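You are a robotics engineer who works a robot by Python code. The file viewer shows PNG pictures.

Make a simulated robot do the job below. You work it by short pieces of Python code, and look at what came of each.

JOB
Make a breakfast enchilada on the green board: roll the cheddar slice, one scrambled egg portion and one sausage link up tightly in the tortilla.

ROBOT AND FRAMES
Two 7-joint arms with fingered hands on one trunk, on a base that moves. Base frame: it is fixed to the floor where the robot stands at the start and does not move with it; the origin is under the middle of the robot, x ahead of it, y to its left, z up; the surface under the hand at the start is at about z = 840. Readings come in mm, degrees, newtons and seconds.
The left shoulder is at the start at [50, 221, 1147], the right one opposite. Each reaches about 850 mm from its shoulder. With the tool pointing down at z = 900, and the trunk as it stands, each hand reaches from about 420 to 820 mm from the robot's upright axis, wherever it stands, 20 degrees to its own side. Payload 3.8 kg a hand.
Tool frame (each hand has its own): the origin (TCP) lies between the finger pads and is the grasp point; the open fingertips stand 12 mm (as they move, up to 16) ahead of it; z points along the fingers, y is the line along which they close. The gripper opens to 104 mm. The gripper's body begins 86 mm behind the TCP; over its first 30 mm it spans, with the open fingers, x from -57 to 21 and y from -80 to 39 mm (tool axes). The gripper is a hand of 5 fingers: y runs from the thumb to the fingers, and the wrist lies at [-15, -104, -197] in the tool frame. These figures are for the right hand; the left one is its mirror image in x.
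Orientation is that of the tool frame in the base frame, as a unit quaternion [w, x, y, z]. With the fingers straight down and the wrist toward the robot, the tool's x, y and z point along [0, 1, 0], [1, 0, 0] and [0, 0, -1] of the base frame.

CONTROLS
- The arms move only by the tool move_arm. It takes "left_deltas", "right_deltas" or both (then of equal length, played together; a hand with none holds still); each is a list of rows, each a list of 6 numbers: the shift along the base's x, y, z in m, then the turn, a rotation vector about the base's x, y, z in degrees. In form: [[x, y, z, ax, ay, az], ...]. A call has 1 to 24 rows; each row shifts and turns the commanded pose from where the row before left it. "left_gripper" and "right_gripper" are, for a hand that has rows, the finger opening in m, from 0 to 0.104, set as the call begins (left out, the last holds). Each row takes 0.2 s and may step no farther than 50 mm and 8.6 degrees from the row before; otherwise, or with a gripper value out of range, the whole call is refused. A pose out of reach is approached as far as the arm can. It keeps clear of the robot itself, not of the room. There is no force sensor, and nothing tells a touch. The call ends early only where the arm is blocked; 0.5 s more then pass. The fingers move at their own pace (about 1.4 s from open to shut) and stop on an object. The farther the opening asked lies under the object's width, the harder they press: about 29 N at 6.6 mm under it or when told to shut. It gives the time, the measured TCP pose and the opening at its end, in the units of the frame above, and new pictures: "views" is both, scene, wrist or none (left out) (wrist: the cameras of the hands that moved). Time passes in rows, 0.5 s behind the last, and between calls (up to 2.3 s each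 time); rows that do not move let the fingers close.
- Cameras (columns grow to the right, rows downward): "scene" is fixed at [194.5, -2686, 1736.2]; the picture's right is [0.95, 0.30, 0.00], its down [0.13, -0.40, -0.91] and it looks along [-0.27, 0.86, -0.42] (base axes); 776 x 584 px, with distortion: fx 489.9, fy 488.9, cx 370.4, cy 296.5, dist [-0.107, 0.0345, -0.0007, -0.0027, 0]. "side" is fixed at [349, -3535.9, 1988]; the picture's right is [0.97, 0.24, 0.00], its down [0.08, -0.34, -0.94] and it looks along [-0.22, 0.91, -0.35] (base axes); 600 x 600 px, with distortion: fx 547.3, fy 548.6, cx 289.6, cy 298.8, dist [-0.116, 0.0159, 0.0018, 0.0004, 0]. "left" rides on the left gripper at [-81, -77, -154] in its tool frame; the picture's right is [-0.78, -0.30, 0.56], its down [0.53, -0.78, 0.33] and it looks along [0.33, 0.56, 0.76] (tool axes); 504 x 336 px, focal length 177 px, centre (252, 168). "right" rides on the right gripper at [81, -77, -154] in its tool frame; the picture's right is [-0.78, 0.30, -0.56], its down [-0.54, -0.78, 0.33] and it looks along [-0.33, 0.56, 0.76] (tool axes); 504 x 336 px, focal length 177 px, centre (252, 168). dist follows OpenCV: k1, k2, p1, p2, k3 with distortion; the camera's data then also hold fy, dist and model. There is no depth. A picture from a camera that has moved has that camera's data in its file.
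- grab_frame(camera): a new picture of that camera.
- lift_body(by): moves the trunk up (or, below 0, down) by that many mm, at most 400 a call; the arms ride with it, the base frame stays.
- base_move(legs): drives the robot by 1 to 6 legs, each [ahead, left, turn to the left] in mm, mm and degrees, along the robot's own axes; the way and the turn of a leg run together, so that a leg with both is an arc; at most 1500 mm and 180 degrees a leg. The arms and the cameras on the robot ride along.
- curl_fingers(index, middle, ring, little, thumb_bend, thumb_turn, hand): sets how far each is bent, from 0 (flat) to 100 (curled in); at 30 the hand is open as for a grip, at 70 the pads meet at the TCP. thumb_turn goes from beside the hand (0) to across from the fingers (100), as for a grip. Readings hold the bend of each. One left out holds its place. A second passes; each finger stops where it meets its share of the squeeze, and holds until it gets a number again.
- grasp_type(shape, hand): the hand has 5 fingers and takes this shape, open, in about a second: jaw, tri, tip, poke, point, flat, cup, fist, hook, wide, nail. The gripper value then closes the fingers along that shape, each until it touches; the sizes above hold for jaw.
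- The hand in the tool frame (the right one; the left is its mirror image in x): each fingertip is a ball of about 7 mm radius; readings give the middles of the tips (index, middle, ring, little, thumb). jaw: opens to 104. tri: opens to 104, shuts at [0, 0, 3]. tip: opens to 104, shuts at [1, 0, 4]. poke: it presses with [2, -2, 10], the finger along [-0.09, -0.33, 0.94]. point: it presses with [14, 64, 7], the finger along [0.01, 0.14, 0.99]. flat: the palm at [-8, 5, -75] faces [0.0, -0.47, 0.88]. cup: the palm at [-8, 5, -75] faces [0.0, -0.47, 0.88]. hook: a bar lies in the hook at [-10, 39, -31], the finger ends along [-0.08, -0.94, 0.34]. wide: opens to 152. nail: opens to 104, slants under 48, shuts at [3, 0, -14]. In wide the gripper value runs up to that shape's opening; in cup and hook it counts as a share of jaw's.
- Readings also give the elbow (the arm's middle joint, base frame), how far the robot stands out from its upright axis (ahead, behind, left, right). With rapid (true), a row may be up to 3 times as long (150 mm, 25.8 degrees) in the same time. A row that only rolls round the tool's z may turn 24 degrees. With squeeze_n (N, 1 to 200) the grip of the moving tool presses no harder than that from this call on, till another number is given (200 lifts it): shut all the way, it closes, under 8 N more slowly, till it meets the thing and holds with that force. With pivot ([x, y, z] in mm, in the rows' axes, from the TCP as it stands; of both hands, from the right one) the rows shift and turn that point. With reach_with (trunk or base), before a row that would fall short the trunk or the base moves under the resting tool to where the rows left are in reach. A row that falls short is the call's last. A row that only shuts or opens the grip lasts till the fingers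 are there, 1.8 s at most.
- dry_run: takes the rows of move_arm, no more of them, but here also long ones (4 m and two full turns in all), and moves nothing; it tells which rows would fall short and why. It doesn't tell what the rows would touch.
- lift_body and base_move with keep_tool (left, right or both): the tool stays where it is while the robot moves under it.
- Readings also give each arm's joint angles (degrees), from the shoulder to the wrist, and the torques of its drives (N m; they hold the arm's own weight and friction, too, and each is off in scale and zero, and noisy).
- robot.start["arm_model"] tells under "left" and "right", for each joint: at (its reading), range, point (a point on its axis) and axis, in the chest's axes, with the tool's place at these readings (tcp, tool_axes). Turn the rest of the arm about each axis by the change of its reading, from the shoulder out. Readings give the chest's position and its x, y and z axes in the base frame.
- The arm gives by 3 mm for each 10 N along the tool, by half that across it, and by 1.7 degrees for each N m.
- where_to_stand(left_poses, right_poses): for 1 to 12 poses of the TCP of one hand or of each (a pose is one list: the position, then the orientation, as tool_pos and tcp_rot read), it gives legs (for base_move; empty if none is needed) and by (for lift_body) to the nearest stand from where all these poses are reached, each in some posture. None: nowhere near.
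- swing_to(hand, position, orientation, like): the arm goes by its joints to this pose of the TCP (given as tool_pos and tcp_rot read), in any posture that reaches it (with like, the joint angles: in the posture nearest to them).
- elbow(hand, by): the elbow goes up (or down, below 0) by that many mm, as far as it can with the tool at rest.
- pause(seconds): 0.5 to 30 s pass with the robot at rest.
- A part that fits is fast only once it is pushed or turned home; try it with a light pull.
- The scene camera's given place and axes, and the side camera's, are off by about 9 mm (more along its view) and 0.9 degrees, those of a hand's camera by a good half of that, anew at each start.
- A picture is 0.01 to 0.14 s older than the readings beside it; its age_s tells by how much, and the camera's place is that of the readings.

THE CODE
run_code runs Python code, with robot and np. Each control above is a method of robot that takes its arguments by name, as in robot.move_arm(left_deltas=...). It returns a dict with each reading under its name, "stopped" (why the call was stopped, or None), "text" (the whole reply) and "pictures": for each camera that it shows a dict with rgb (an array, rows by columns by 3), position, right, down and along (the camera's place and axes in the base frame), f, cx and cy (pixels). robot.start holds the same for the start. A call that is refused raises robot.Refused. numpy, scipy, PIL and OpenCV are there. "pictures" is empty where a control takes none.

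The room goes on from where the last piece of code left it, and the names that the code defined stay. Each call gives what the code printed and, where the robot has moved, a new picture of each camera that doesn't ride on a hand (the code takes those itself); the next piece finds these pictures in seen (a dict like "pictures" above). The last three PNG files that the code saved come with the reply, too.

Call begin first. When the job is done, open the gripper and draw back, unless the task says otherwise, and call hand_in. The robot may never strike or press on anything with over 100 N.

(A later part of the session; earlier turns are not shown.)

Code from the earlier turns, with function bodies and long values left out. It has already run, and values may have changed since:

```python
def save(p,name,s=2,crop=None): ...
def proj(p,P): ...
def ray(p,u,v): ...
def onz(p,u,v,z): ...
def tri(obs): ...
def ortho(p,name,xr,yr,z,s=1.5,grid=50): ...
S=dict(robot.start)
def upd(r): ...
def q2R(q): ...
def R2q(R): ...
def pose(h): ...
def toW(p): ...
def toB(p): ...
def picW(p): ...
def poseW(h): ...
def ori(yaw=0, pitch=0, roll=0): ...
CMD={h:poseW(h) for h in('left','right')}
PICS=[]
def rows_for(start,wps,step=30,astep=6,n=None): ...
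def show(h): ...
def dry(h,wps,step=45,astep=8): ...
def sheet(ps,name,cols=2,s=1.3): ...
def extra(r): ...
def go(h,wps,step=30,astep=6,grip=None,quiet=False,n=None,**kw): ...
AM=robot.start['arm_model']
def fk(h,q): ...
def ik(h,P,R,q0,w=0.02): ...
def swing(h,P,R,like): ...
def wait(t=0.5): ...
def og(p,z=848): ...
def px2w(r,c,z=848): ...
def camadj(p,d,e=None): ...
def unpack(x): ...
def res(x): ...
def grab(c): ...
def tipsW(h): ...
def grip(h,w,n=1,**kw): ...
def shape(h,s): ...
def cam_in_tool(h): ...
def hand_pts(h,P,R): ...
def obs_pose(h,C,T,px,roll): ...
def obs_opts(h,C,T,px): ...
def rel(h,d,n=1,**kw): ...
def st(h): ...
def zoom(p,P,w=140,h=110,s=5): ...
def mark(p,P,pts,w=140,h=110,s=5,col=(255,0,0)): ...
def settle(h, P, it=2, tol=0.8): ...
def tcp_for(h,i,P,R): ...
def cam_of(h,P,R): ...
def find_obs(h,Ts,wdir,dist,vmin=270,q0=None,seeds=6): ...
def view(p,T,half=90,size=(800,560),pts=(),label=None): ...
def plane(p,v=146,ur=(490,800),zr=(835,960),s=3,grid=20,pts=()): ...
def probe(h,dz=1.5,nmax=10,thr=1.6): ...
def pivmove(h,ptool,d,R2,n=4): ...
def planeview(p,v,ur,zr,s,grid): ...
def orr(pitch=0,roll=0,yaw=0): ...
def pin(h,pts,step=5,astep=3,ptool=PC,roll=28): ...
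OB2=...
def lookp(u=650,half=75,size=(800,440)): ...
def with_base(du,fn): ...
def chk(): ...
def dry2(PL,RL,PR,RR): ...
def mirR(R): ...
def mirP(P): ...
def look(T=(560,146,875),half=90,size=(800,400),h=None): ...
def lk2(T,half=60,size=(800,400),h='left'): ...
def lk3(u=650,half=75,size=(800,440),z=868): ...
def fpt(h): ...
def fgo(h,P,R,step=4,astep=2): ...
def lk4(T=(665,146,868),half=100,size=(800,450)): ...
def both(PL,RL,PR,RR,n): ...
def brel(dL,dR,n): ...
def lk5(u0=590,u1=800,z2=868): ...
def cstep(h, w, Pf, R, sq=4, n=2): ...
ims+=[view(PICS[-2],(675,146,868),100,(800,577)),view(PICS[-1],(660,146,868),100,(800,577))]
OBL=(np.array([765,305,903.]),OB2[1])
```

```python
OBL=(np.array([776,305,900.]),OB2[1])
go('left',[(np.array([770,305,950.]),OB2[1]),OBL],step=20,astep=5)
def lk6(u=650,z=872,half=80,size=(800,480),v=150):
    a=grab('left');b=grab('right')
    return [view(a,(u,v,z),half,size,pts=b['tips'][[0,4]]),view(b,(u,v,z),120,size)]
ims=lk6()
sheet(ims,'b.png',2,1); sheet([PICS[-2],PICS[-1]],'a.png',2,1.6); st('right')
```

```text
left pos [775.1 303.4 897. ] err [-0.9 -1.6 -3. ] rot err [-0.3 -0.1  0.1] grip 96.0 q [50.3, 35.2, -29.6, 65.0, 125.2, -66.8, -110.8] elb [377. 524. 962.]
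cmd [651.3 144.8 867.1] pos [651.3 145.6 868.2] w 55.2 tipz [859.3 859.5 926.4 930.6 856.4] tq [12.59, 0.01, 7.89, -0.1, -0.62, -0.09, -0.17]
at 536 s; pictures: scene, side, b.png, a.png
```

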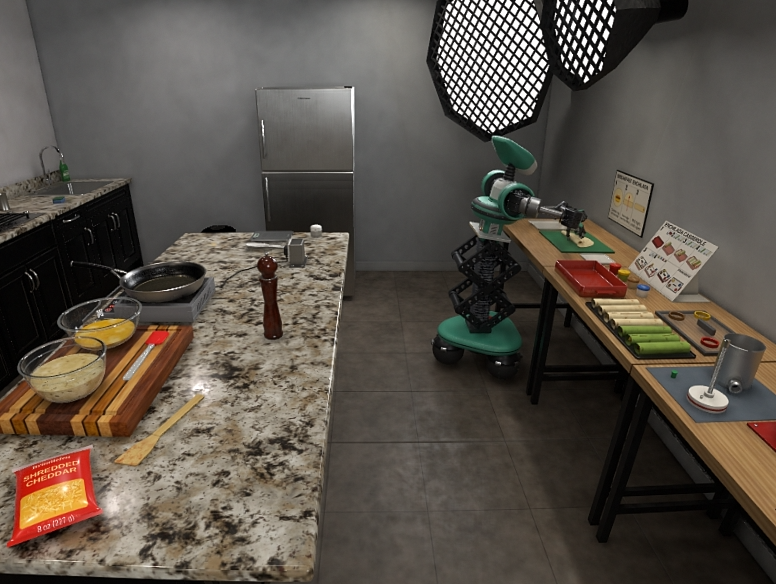

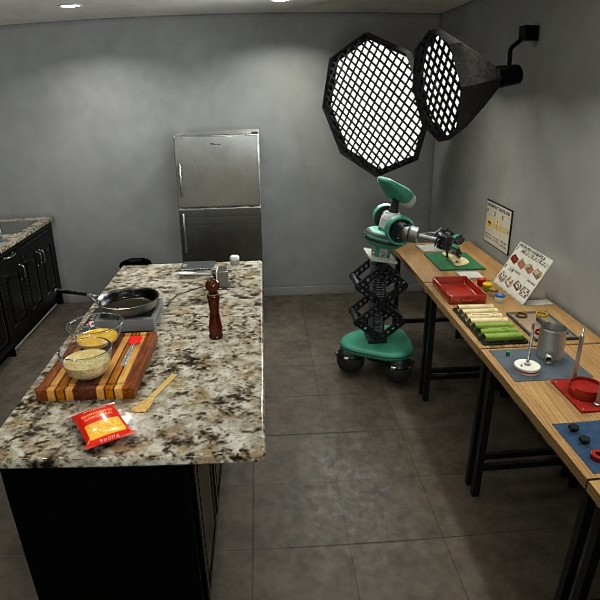

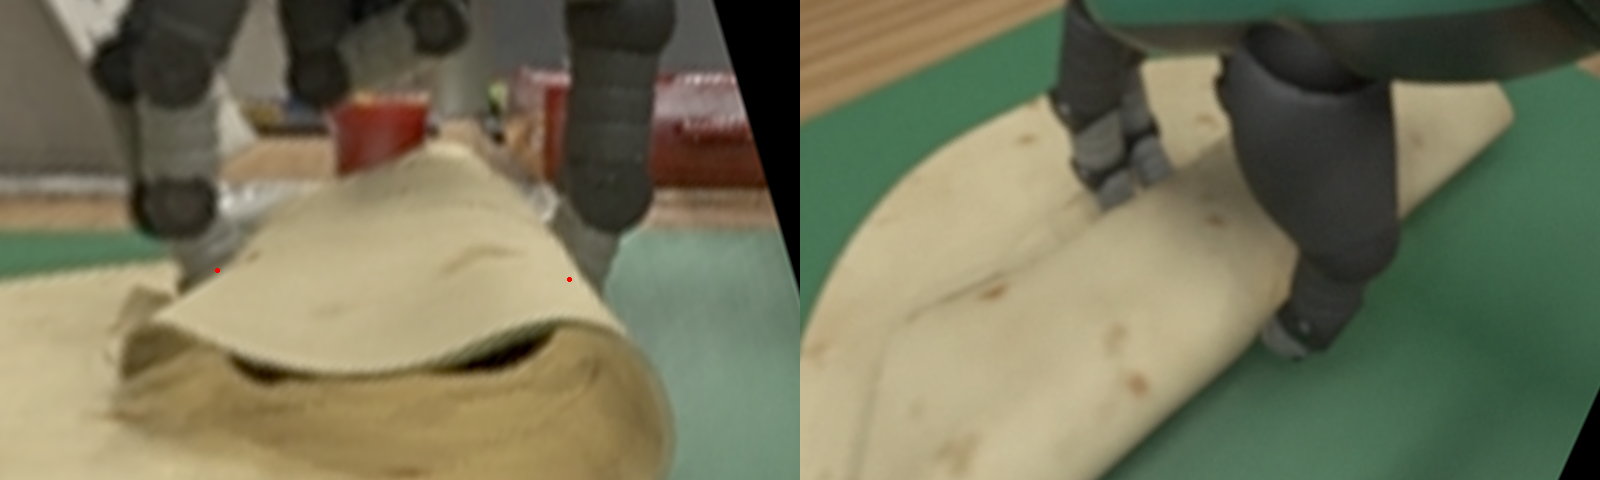

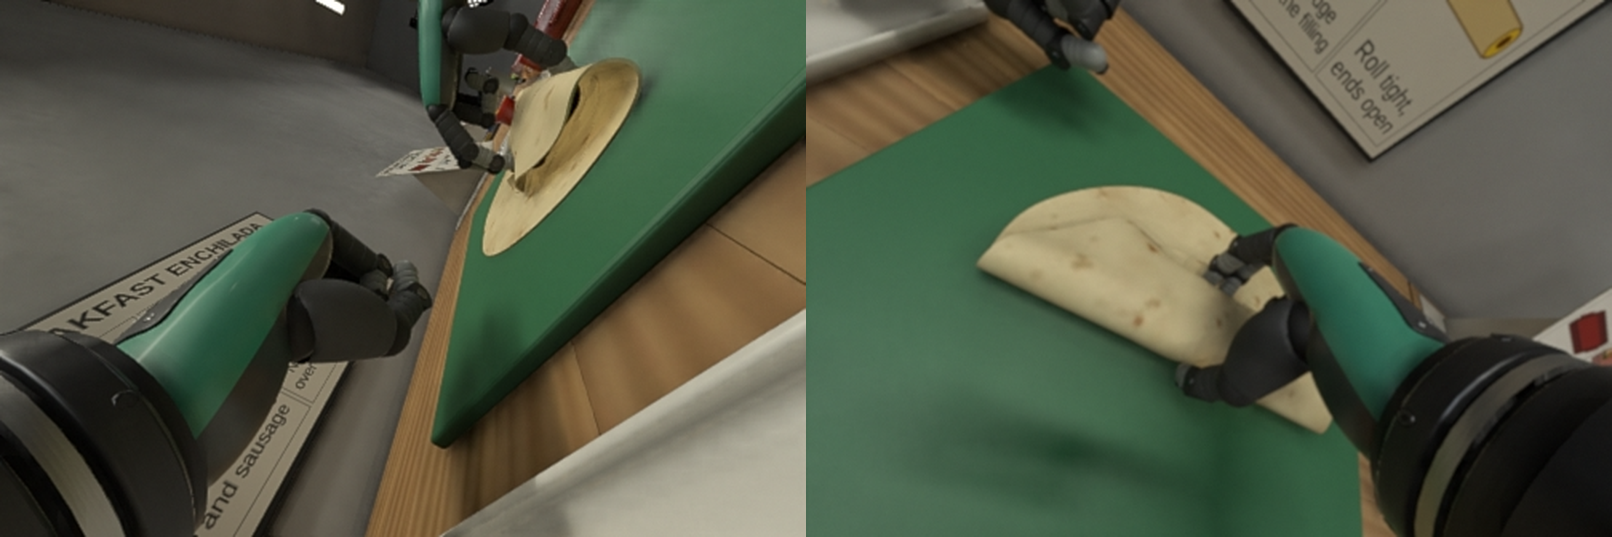

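```python
fgo('right',(685,145,870),orr(-6,0),step=3,astep=2.5)
fgo('right',(684,145,874),orr(-18,0),step=3,astep=2.5)
ims=lk6(655,878)
fgo('right',(678,145,886),orr(-32,0),step=3,astep=2.5)
ims+=lk6(655,885)
sheet(ims,'b.png',2,1)
```

```text
right tips [[683.5, 156.7, 868.5], [683.1, 139.8, 868.6], [613.4, 148.6, 877.6]] w 54.9 tq [14.28, -0.53, 9.25, -0.39, -0.87, 0.13, -0.16]
right tips [[683.1, 157.4, 873.8], [682.7, 140.5, 874.2], [616.4, 149.4, 897.1]] w 54.9 tq [15.98, -0.63, 9.62, -0.48, -0.64, 0.12, -0.15]
right tips [[677.6, 156.7, 885.7], [677.3, 139.8, 886.1], [618.6, 148.6, 924.6]] w 54.9 tq [17.03, -0.65, 9.32, -0.12, -0.13, -0.12, -0.19]
at 542 s; pictures: scene, side, b.png
```

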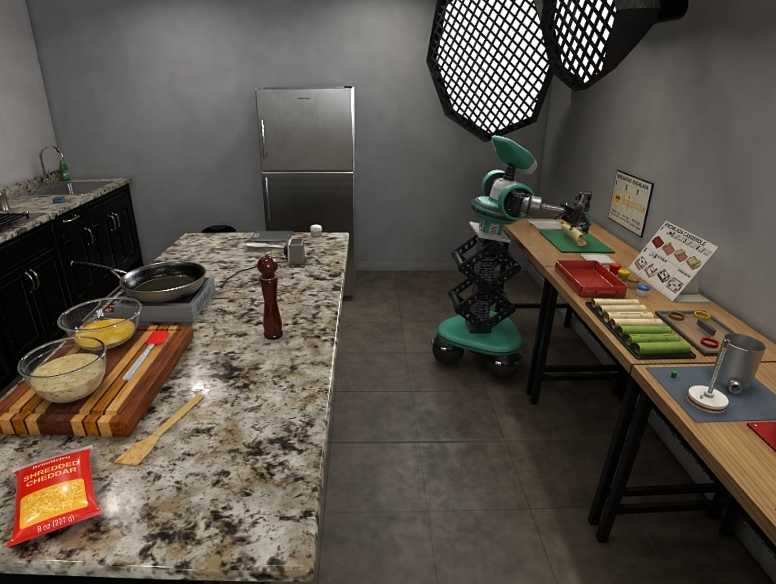

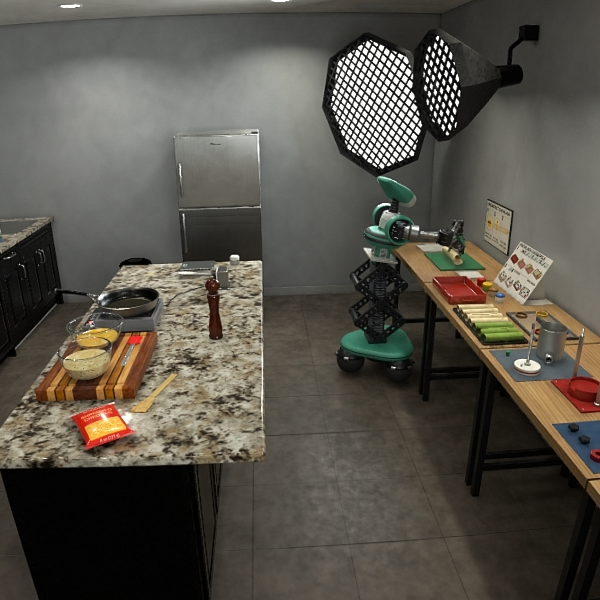

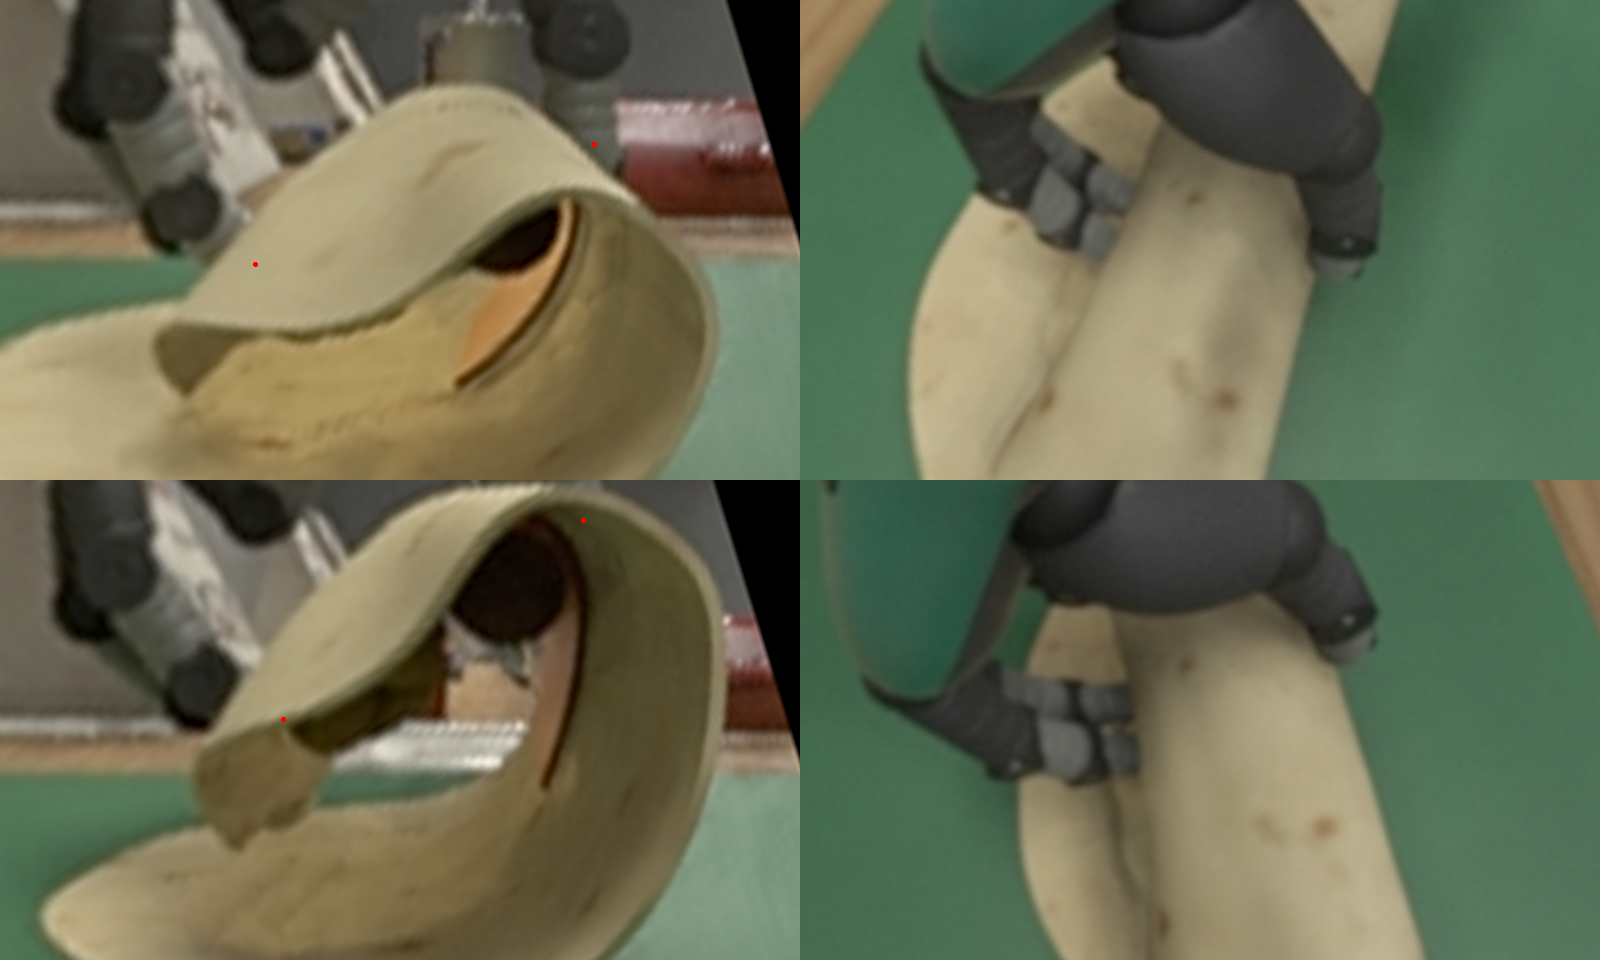

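```python
fgo('right',(672,145,886),orr(-45,0),step=3,astep=2.5)
fgo('right',(664,145,884),orr(-58,0),step=3,astep=2.5); show('right')
ims=lk6(655,890,half=80,size=(800,560))
sheet(ims,'b.png',2,1)
```

```text
right tips [[672.3, 155.0, 883.9], [672.2, 138.1, 884.4], [623.6, 147.1, 935.1]] w 54.9 tq [17.83, -0.35, 8.05, 0.51, 0.11, -0.25, -0.16]
right tips [[663.4, 154.0, 883.5], [663.3, 137.1, 884.0], [627.2, 145.9, 944.3]] w 54.8 tq [18.15, -0.23, 6.56, 0.5, 0.32, -0.5, -0.15]
right pos [648.4 145.9 915.1] err [-0.7  0.4 -0.2] rot err [ 0.2 -0.1 -0. ] grip 54.8 q [91.0, 2.8, -76.7, 43.9, 89.4, -108.8, 42.7] elb [ 489.  -61. 1098.]
at 545 s; pictures: scene, side, b.png
```

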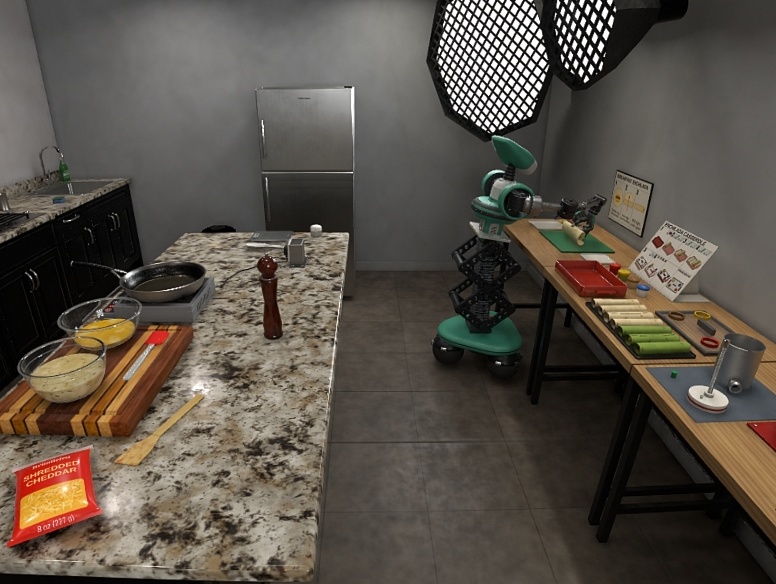

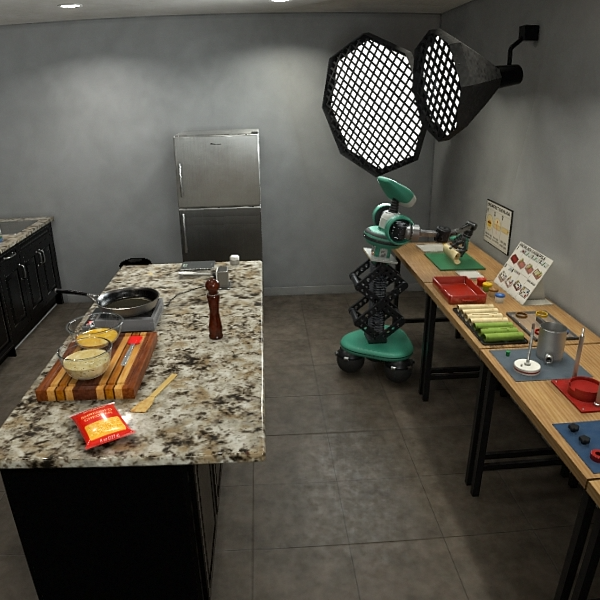

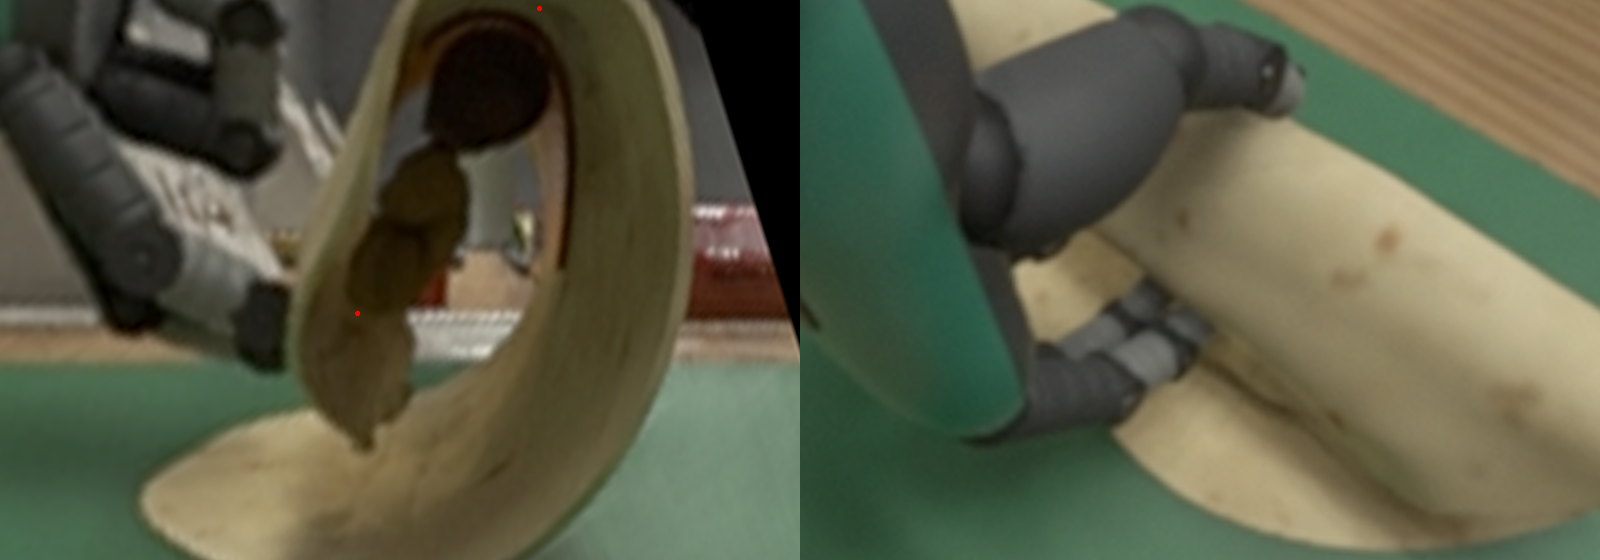

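```python
RL=orr(25,-20)
E=np.array([651,176,903.])
yv=RL.apply([0,1,0]); zv=RL.apply([0,0,1])
pre=E-10*yv-85*zv
print(pre)
way=[(np.array([760,320,950.]),OB2[1]),(np.array([660,320,985.]),orr(10,-35)),(np.array([600,260,990.]),orr(22,-25)),(pre,RL)]
dry('left',way+[(E-10*yv,RL),(E,RL),(E+[0,0,0],orr(-20,-20)),(E+[0,0,0],orr(-55,-20))])
```

```text
[608.18076486 205.07171218 971.16413025]
left hand would fall short: row 3, 4 (row 3: joint 4 at its end (1 is at the shoulder); short by 10.0 mm and 2.0 degrees; another posture of the arm reaches the last pose; with reach_with the robot looks for a place from which the rows are in reach)
left fingertips at the last pose, as now bent (base frame): [[605.0, 387.0, 938.0], [595.0, 400.0, 937.0], [588.0, 414.0, 938.0], [585.0, 426.0, 939.0], [601.0, 358.0, 901.0]]
at 545 s; pictures: scene, side
```

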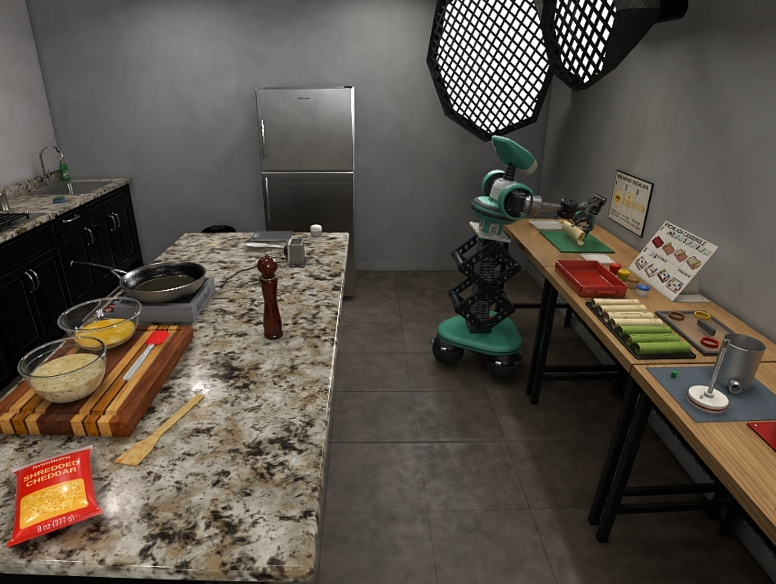

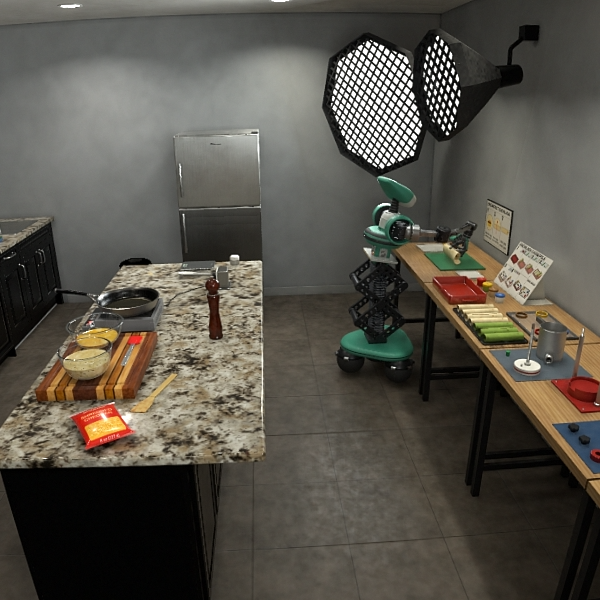

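```python
way=[(np.array([760,320,950.]),OB2[1]),(np.array([680,320,985.]),orr(0,-35)),(np.array([640,260,985.]),orr(10,-25)),(np.array([628,203,970.]),orr(14,-20))]
p2=(E-10*yv-35*zv,orr(20,-20)); print(p2[0])
dry('left',way+[p2,(E-10*yv-7*zv,RL),(E,RL),(E+[0,0,0],orr(-20,-20)),(E+[0,0,0],orr(-55,-20))])
q=np.array([66.7, 51.8, -75.0, 125.5, 27.6, -55.9, 90.2])
for P,R in [way[-1],p2,(E-10*yv-7*zv,RL),(E,RL)]:
    try:
        s,e=ik('left',P,R,q); print(np.round(s),round(e,2))
    except Exception as ex: print(ex)
print(AM['left']['range'])
```

```text
[628.03732796 187.97070502 928.58159327]
every row is in reach
left fingertips at the last pose, as now bent (base frame): [[605.0, 387.0, 938.0], [595.0, 400.0, 937.0], [588.0, 414.0, 938.0], [585.0, 426.0, 939.0], [601.0, 358.0, 901.0]]
[ 77.  55. -70. 134.  35. -70.  85.] 0.0
[ 69.  53. -75. 135.  17. -68.  91.] 0.0
[ 64.  50. -77. 131.   4. -65.  93.] 0.01
[ 65.  49. -77. 129.   5. -64.  93.] 0.01
[[-66.0, 170.0], [-23.0, 147.0], [-147.0, 147.0], [2.0, 144.0], [-164.0, 164.0], [-115.0, 115.0], [-172.0, 172.0]]
at 545 s; pictures: scene, side
```

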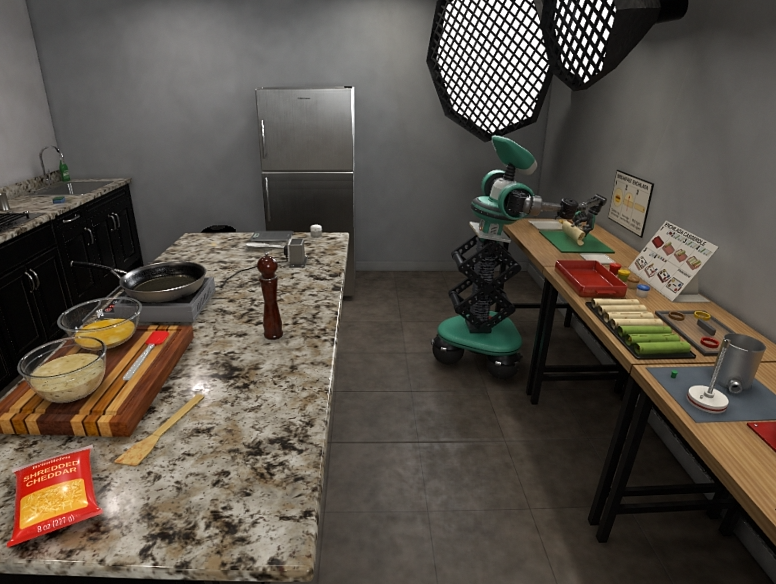

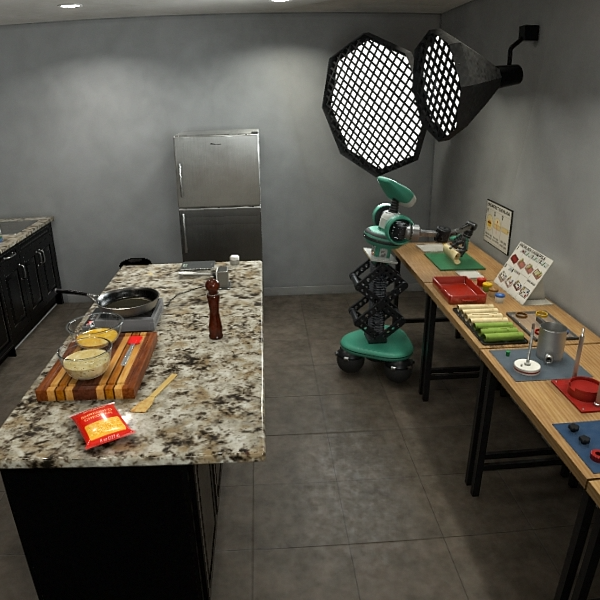

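```python
go('left',way[:3],step=20,astep=5)
shape('left','tri'); grip('left',62,squeeze_n=20)
go('left',(np.array([630,215,975.]),orr(14,-20)),step=12,astep=3)
print(np.round(tipsW('left'),1)); st('right')
a=grab('left');b=grab('right')
sheet([a,b],'a.png',2,1.6)
```

```text
left pos [639.2 260.3 983.3] err [-0.8  0.3 -1.7] rot err [ 0.2 -0.2  0.2] grip 96.0 q [67.6, 65.6, -55.9, 132.1, 50.3, -60.3, 74.2] elb [ 325.  623. 1073.]
left pos [630.1 215.4 974.6] err [ 0.1  0.4 -0.4] rot err [-0.   0.3 -0.3] grip 62.1 q [68.3, 55.3, -60.2, 134.6, 36.6, -71.2, 79.6] elb [ 366.  595. 1048.]
[[ 668.2  205.7  984. ]
 [ 669.5  222.5  976.6]
 [ 613.6  257.5 1014.9]
 [ 611.7  271.8 1015.5]
 [ 593.   214.5  962.2]]
cmd [649.1 145.4 915.3] pos [648.4 145.7 914.9] w 54.8 tipz [876.3 876.8 946.8 950.  937.1] tq [18.38, -0.48, 6.38, 0.34, 0.35, -0.56, -0.19]
at 555 s; pictures: scene, side, a.png
```

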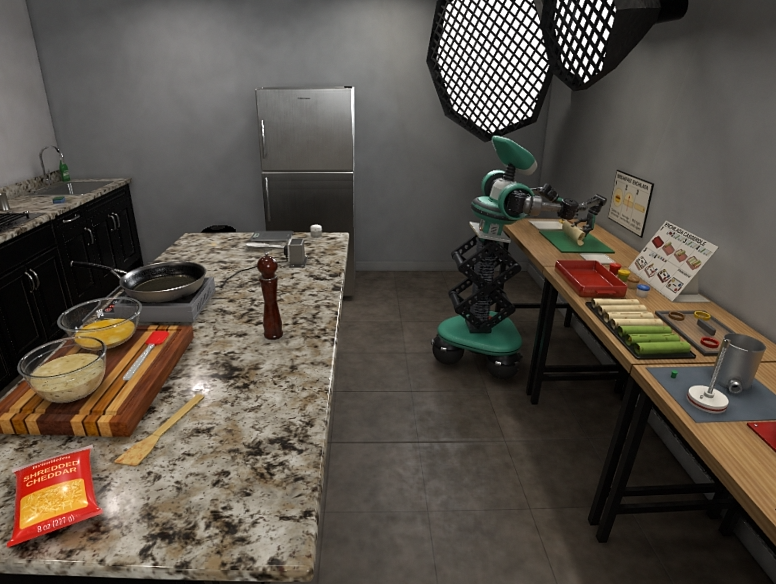

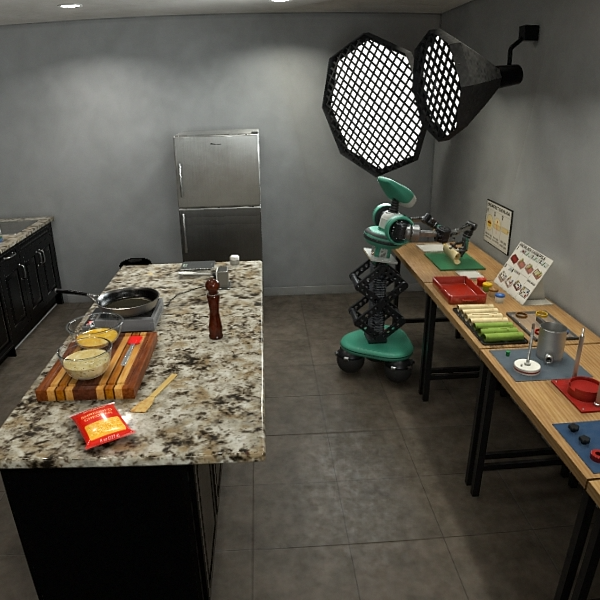

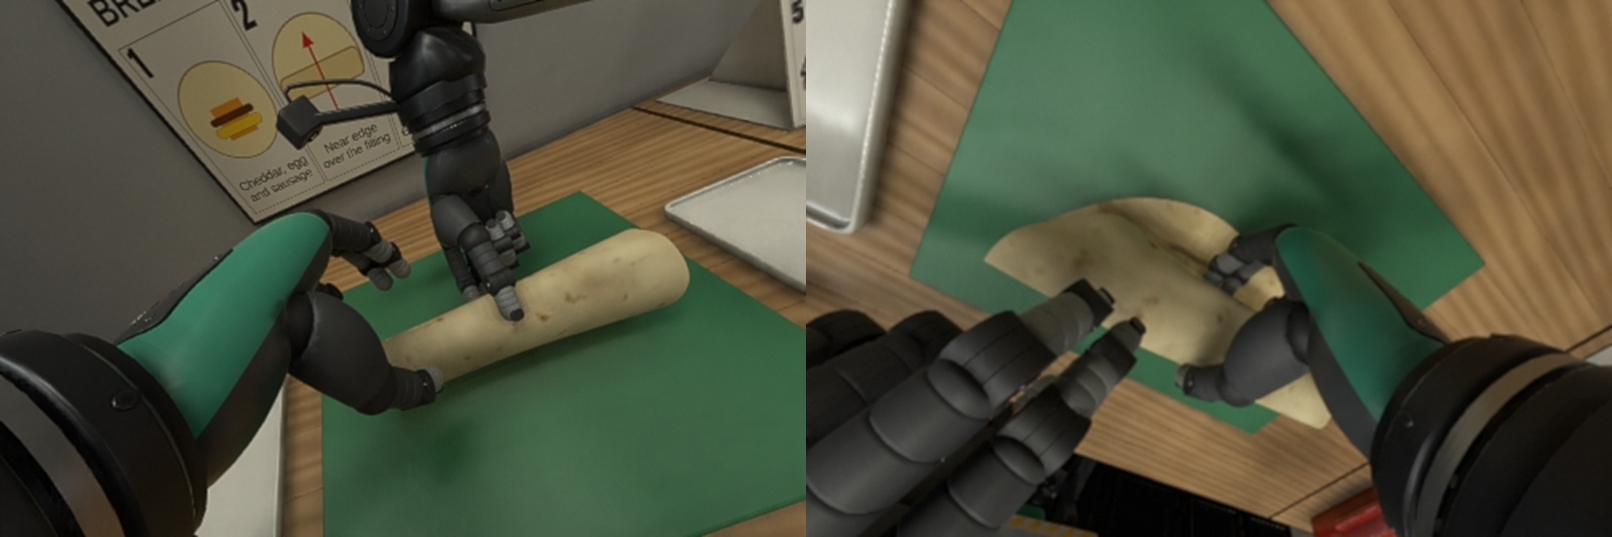

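```python
print(S['left_fingertips']); print(S['right_fingertips']); print([ (k,v) for k,v in S.items() if 'left' in k and ('bend' in k or 'finger' in k or 'shape' in k)])
upd(robot.pause(seconds=0.5)); print(S['left_fingertips']); print(np.round(tipsW('left'),1))
```

```text
[[-8.9, 39.2, 3.2], [9.4, 38.7, 4.4], [24.8, -6.7, -54.9], [37.8, -8.4, -60.8], [0.2, -39.0, 3.4]]
[[8.0, 34.7, 4.1], [-8.9, 34.2, 3.9], [-25.0, -4.9, -65.6], [-37.6, -6.0, -69.9], [0.1, -36.0, 2.5]]
[('left_shape', 'tri'), ('left_bend', [46.0, 46.0, 95.0, 96.0, 46.0, 99.0]), ('left_fingertips', [[-8.9, 39.2, 3.2], [9.4, 38.7, 4.4], [24.8, -6.7, -54.9], [37.8, -8.4, -60.8], [0.2, -39.0, 3.4]])]
[[-8.9, 39.2, 3.2], [9.4, 38.7, 4.4], [24.8, -6.7, -54.9], [37.8, -8.4, -60.8], [0.2, -39.0, 3.4]]
[[ 669.1  205.6  981.6]
 [ 670.4  222.3  974.2]
 [ 614.5  257.4 1012.5]
 [ 612.6  271.6 1013.1]
 [ 593.9  214.4  959.8]]
at 556 s; pictures: scene, side
```

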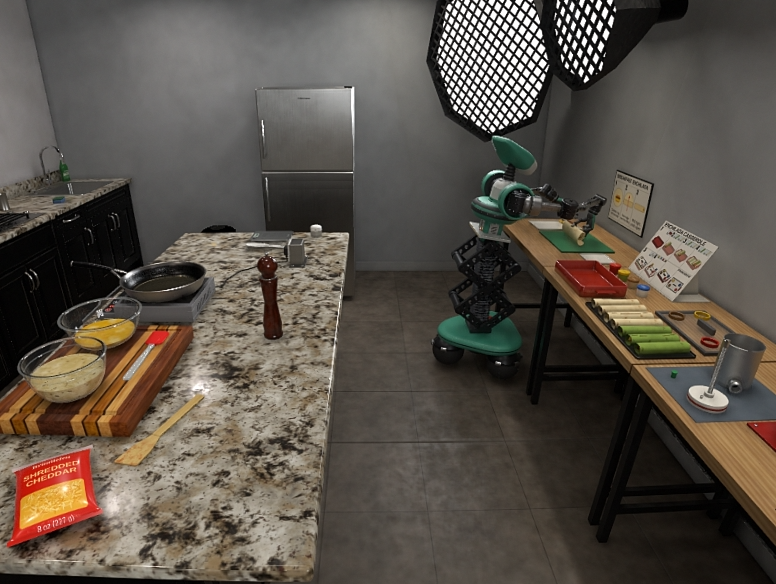

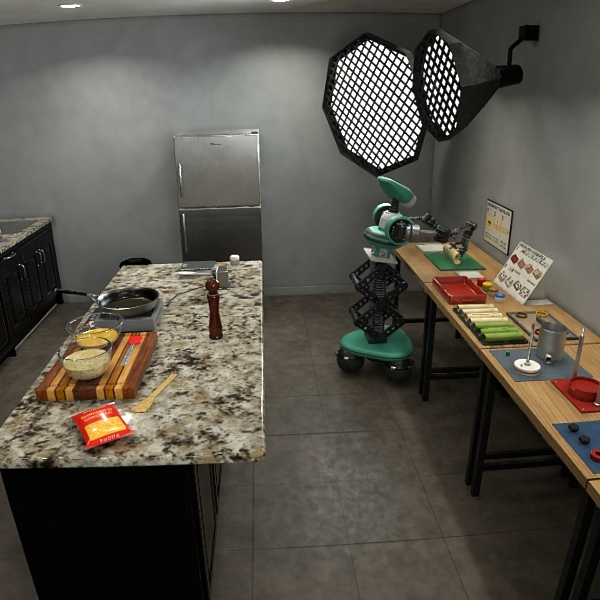

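```python
RL=orr(24,-13); yv=RL.apply([0,1,0]); zv=RL.apply([0,0,1])
G=np.array([649,183,907.5]); E=G-4*zv; print(E)
go('left',[(np.array([630,200,960.]),orr(18,-15))],step=8,astep=2,quiet=True)
go('left',[(E-10*yv-28*zv,orr(22,-13))],step=6,astep=2)
print(np.round(tipsW('left'),1)); st('left'); st('right')
ims=lk4((645,165,925),half=90)
sheet(ims,'b.png',2,1); sheet([PICS[-2],PICS[-1]],'a.png',2,1.6)
```

```text
[647.41475196 183.89980422 911.06052539]
left pos [627.6 189.7 932. ] err [ 0.4 -0.5  0.1] rot err [ 0.1  0.  -0.2] grip 62.1 q [65.0, 47.4, -71.0, 135.0, 12.8, -78.0, 84.0] elb [ 384.  566. 1016.]
[[664.3 180.1 945.6]
 [665.9 197.7 940.6]
 [603.6 226.1 974. ]
 [601.  240.1 976. ]
 [592.7 189.2 914.3]]
cmd [627.2 190.2 931.9] pos [627.6 189.7 932. ] w 62.1 tipz [938.6 933.6 967.  969.  907.3] tq [9.24, 1.63, 6.32, 1.91, -0.88, 0.41, 0.13]
cmd [649.1 145.4 915.3] pos [648.4 145.7 914.8] w 54.8 tipz [876.2 876.7 946.7 949.9 937. ] tq [18.57, -0.63, 6.38, 0.61, 0.35, -0.6, -0.17]
at 559 s; pictures: scene, side, b.png, a.png
```

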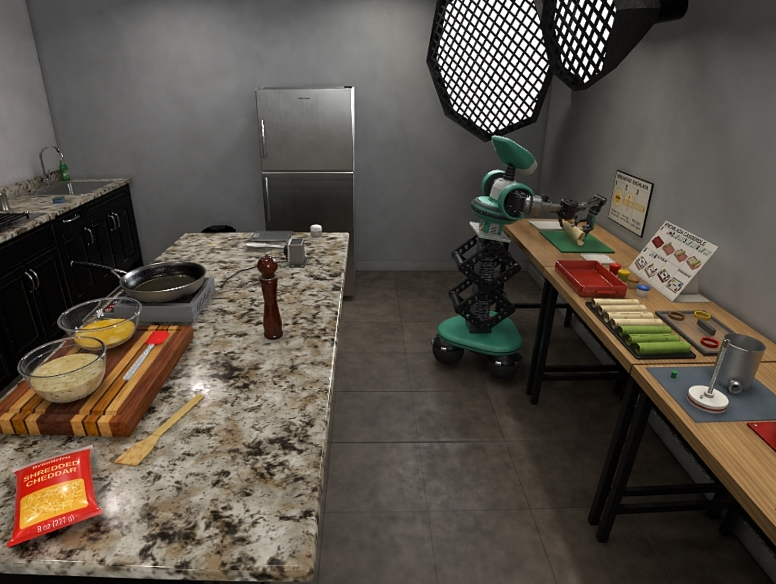

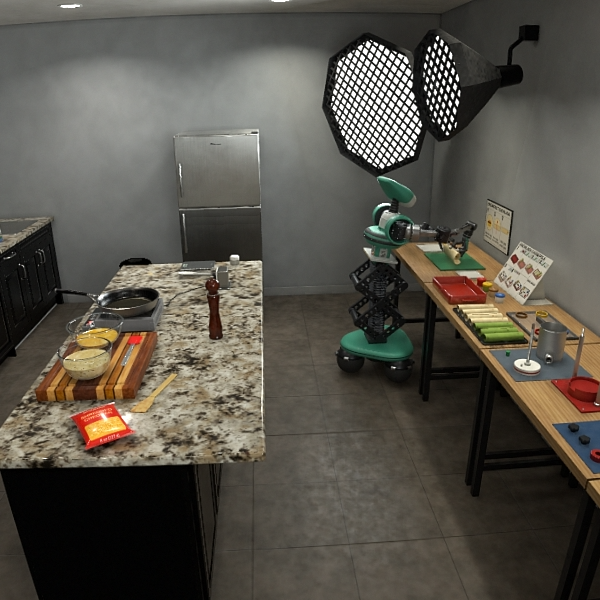

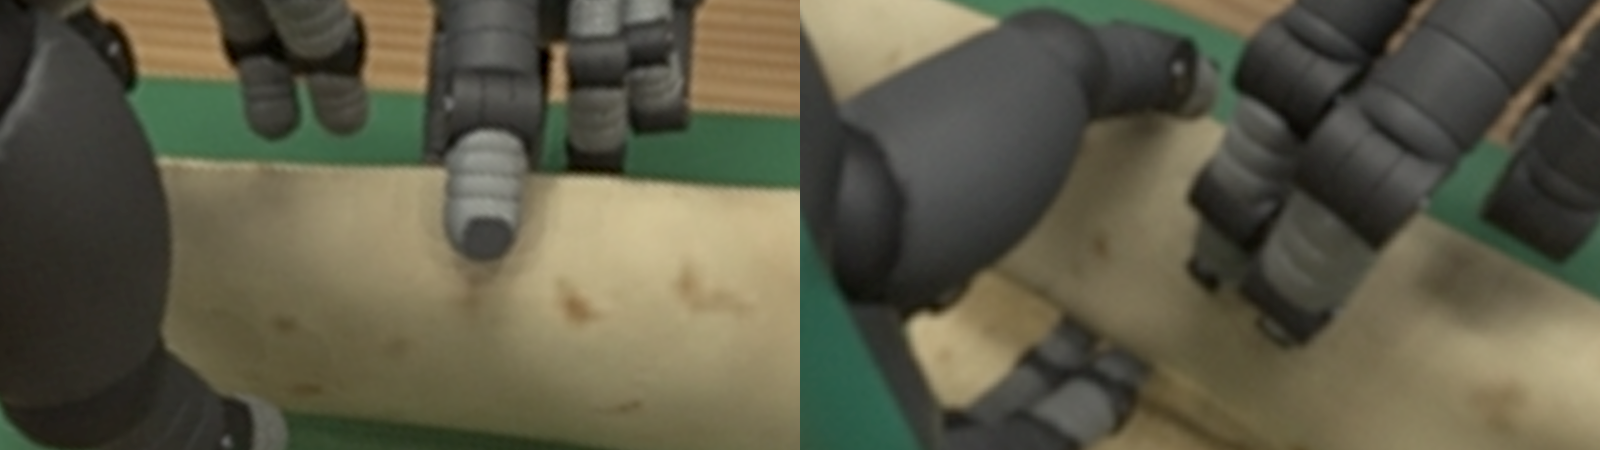

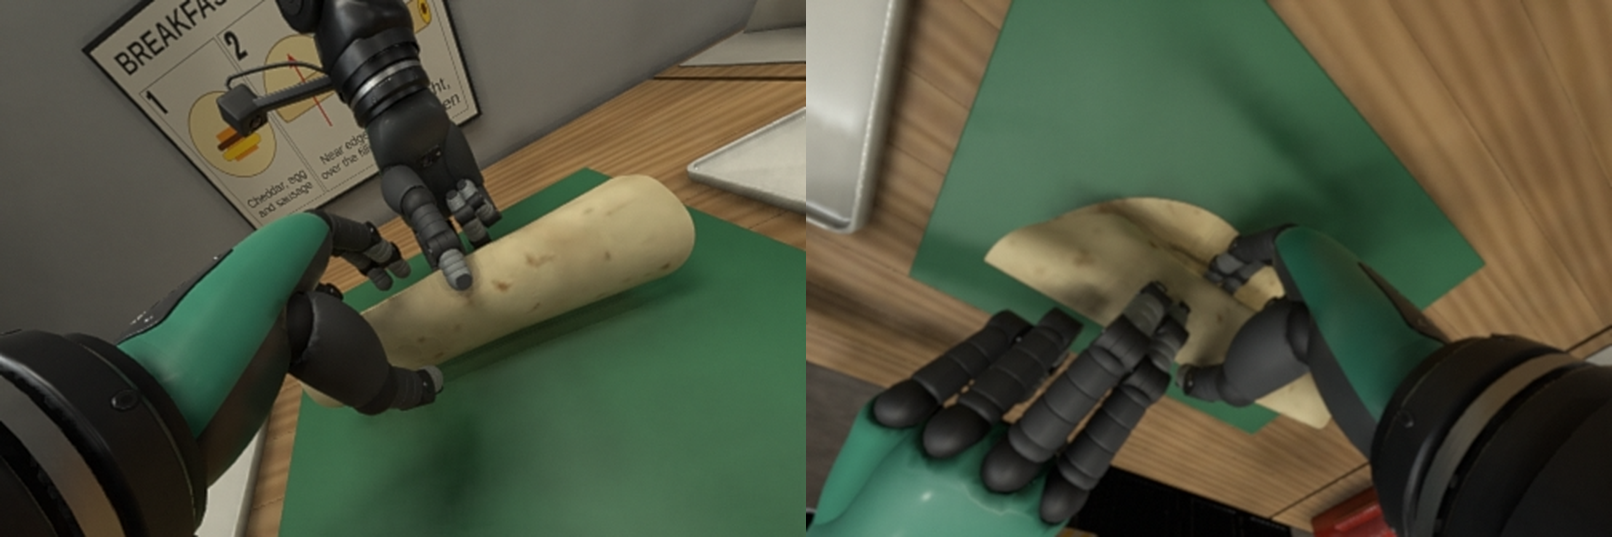

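```python
G=np.array([649,179,907.5]); E=G-4*zv
go('left',[(E-9*yv-6*zv,RL)],step=5,astep=2)
print(np.round(tipsW('left')[[0,1,4]],1)); st('left'); st('right')
ims=lk4((645,165,920),half=90)
def cmove(h,w,P,R,sq,n=3):
    rows,end=rows_for(CMD[h],[(np.array(P,float),R)],n=n)
    r=upd(robot.move_arm(**{h+'_deltas':rows+[[0]*6],h+'_gripper':w/1000},squeeze_n=sq)); ex=extra(r)
    if ex: print('EXTRA',ex)
    CMD[h]=end
    print(h,'tips',np.round(tipsW(h)[[0,1,4]],1).tolist(),'w',S[h+'_grip_width'],'tq',S[h+'_joint torques'])
cmove('left',50,E-5*yv-6*zv,RL,5,n=2)
cmove('left',38,E-1*yv-4*zv,RL,5,n=2)
ims+=lk4((645,165,920),half=90); st('right')
sheet(ims,'b.png',2,1)
```

```text
left pos [637.8 180.5 911.8] err [ 1.  -0.8 -0.9] rot err [ 0.2  0.1 -0.1] grip 62.1 q [62.7, 45.2, -73.3, 131.8, 6.3, -75.9, 85.2] elb [ 388.  558. 1009.]
[[674.1 171.  926.7]
 [675.8 188.5 921.7]
 [603.5 180.1 892.9]]
cmd [636.8 181.2 912.7] pos [637.8 180.5 911.8] w 62.1 tipz [919.7 914.7 946.  947.9 885.9] tq [9.31, 0.65, 5.71, 2.48, -0.81, 0.39, 0.14]
cmd [649.1 145.4 915.3] pos [648.5 145.5 914.7] w 54.8 tipz [876.1 876.5 946.5 949.7 936.9] tq [18.6, -0.65, 6.55, 0.72, 0.57, -0.52, -0.16]
left tips [[672.8, 171.3, 925.8], [672.2, 187.8, 921.8], [613.1, 178.9, 898.0]] w 50.3 tq [8.94, 1.56, 6.03, 1.89, -0.86, 0.33, 0.05]
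left tips [[666.5, 172.6, 919.1], [668.4, 188.6, 917.9], [625.2, 180.6, 902.3]] w 34.6 tq [9.08, 1.17, 5.98, 2.29, -0.77, 0.33, 0.07]
cmd [649.1 145.4 915.3] pos [648.2 145.9 915. ] w 54.9 tipz [875.4 876.8 946.9 950.  936.3] tq [18.22, -0.2, 6.43, 0.78, 0.35, -0.48, -0.15]
at 563 s; pictures: scene, side, b.png
```

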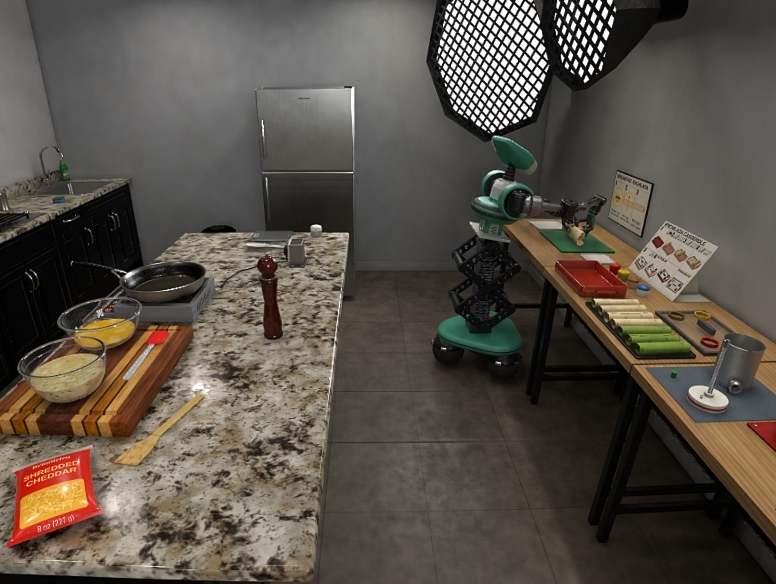

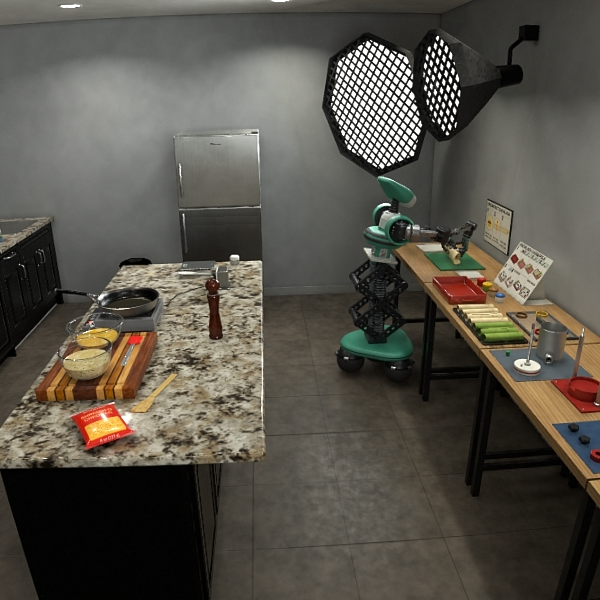

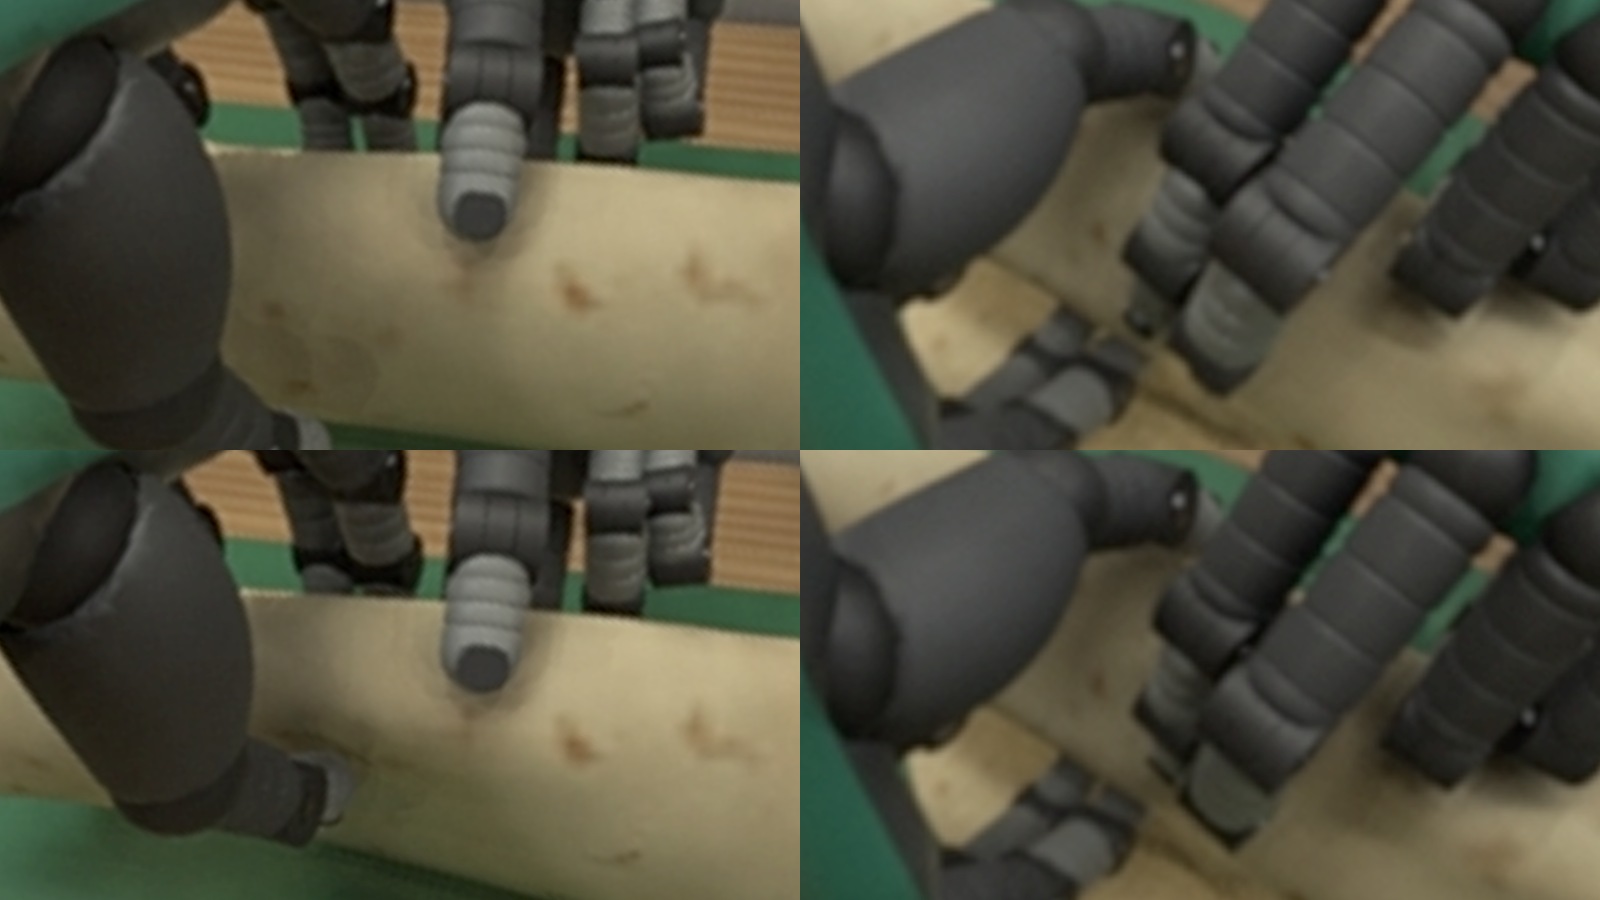

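```python
cmove('left',31,E+0.5*zv,RL,5,n=2)
grip('left',8,squeeze_n=6); st('left'); print(np.round(tipsW('left')[[0,1,4]],1)); st('right')
ims=lk4((645,165,915),half=90)
grip('left',8,squeeze_n=11); st('left'); print(np.round(tipsW('left')[[0,1,4]],1)); st('right')
ims+=lk4((645,150,905),half=150)
sheet(ims,'b.png',2,1)
```

```text
left tips [[666.8, 172.0, 917.8], [668.7, 188.2, 915.4], [624.8, 180.3, 899.0]] w 30.3 tq [9.11, 0.61, 5.73, 1.86, -0.52, 0.55, 0.14]
cmd [647.6 179.8 910.6] pos [645.9 180.2 910.7] w 24.3 tipz [910.  906.  946.6 950.3 893. ] tq [9.02, 0.26, 5.37, 2.28, -0.37, 0.62, 0.08]
[[665.2 171.4 917. ]
 [665.9 187.  913. ]
 [628.7 179.6 900. ]]
cmd [649.1 145.4 915.3] pos [648.5 146.1 913.4] w 55.2 tipz [874.1 875.2 945.3 948.5 934.5] tq [19.34, -1.29, 7.44, 1.25, 0.89, -0.33, -0.21]
cmd [647.6 179.8 910.6] pos [646.1 180.3 911.3] w 17.7 tipz [909.4 906.1 955.6 957.2 893.4] tq [7.8, 0.54, 4.74, 2.12, -0.36, 0.6, 0.12]
[[664.2 170.7 916.4]
 [665.9 186.8 913.1]
 [628.9 180.3 900.4]]
cmd [649.1 145.4 915.3] pos [648.4 145.9 913.2] w 55.2 tipz [873.9 875.  945.1 948.3 933. ] tq [19.8, -2.22, 7.55, 0.8, 1.02, -0.45, -0.22]
at 567 s; pictures: scene, side, b.png
```

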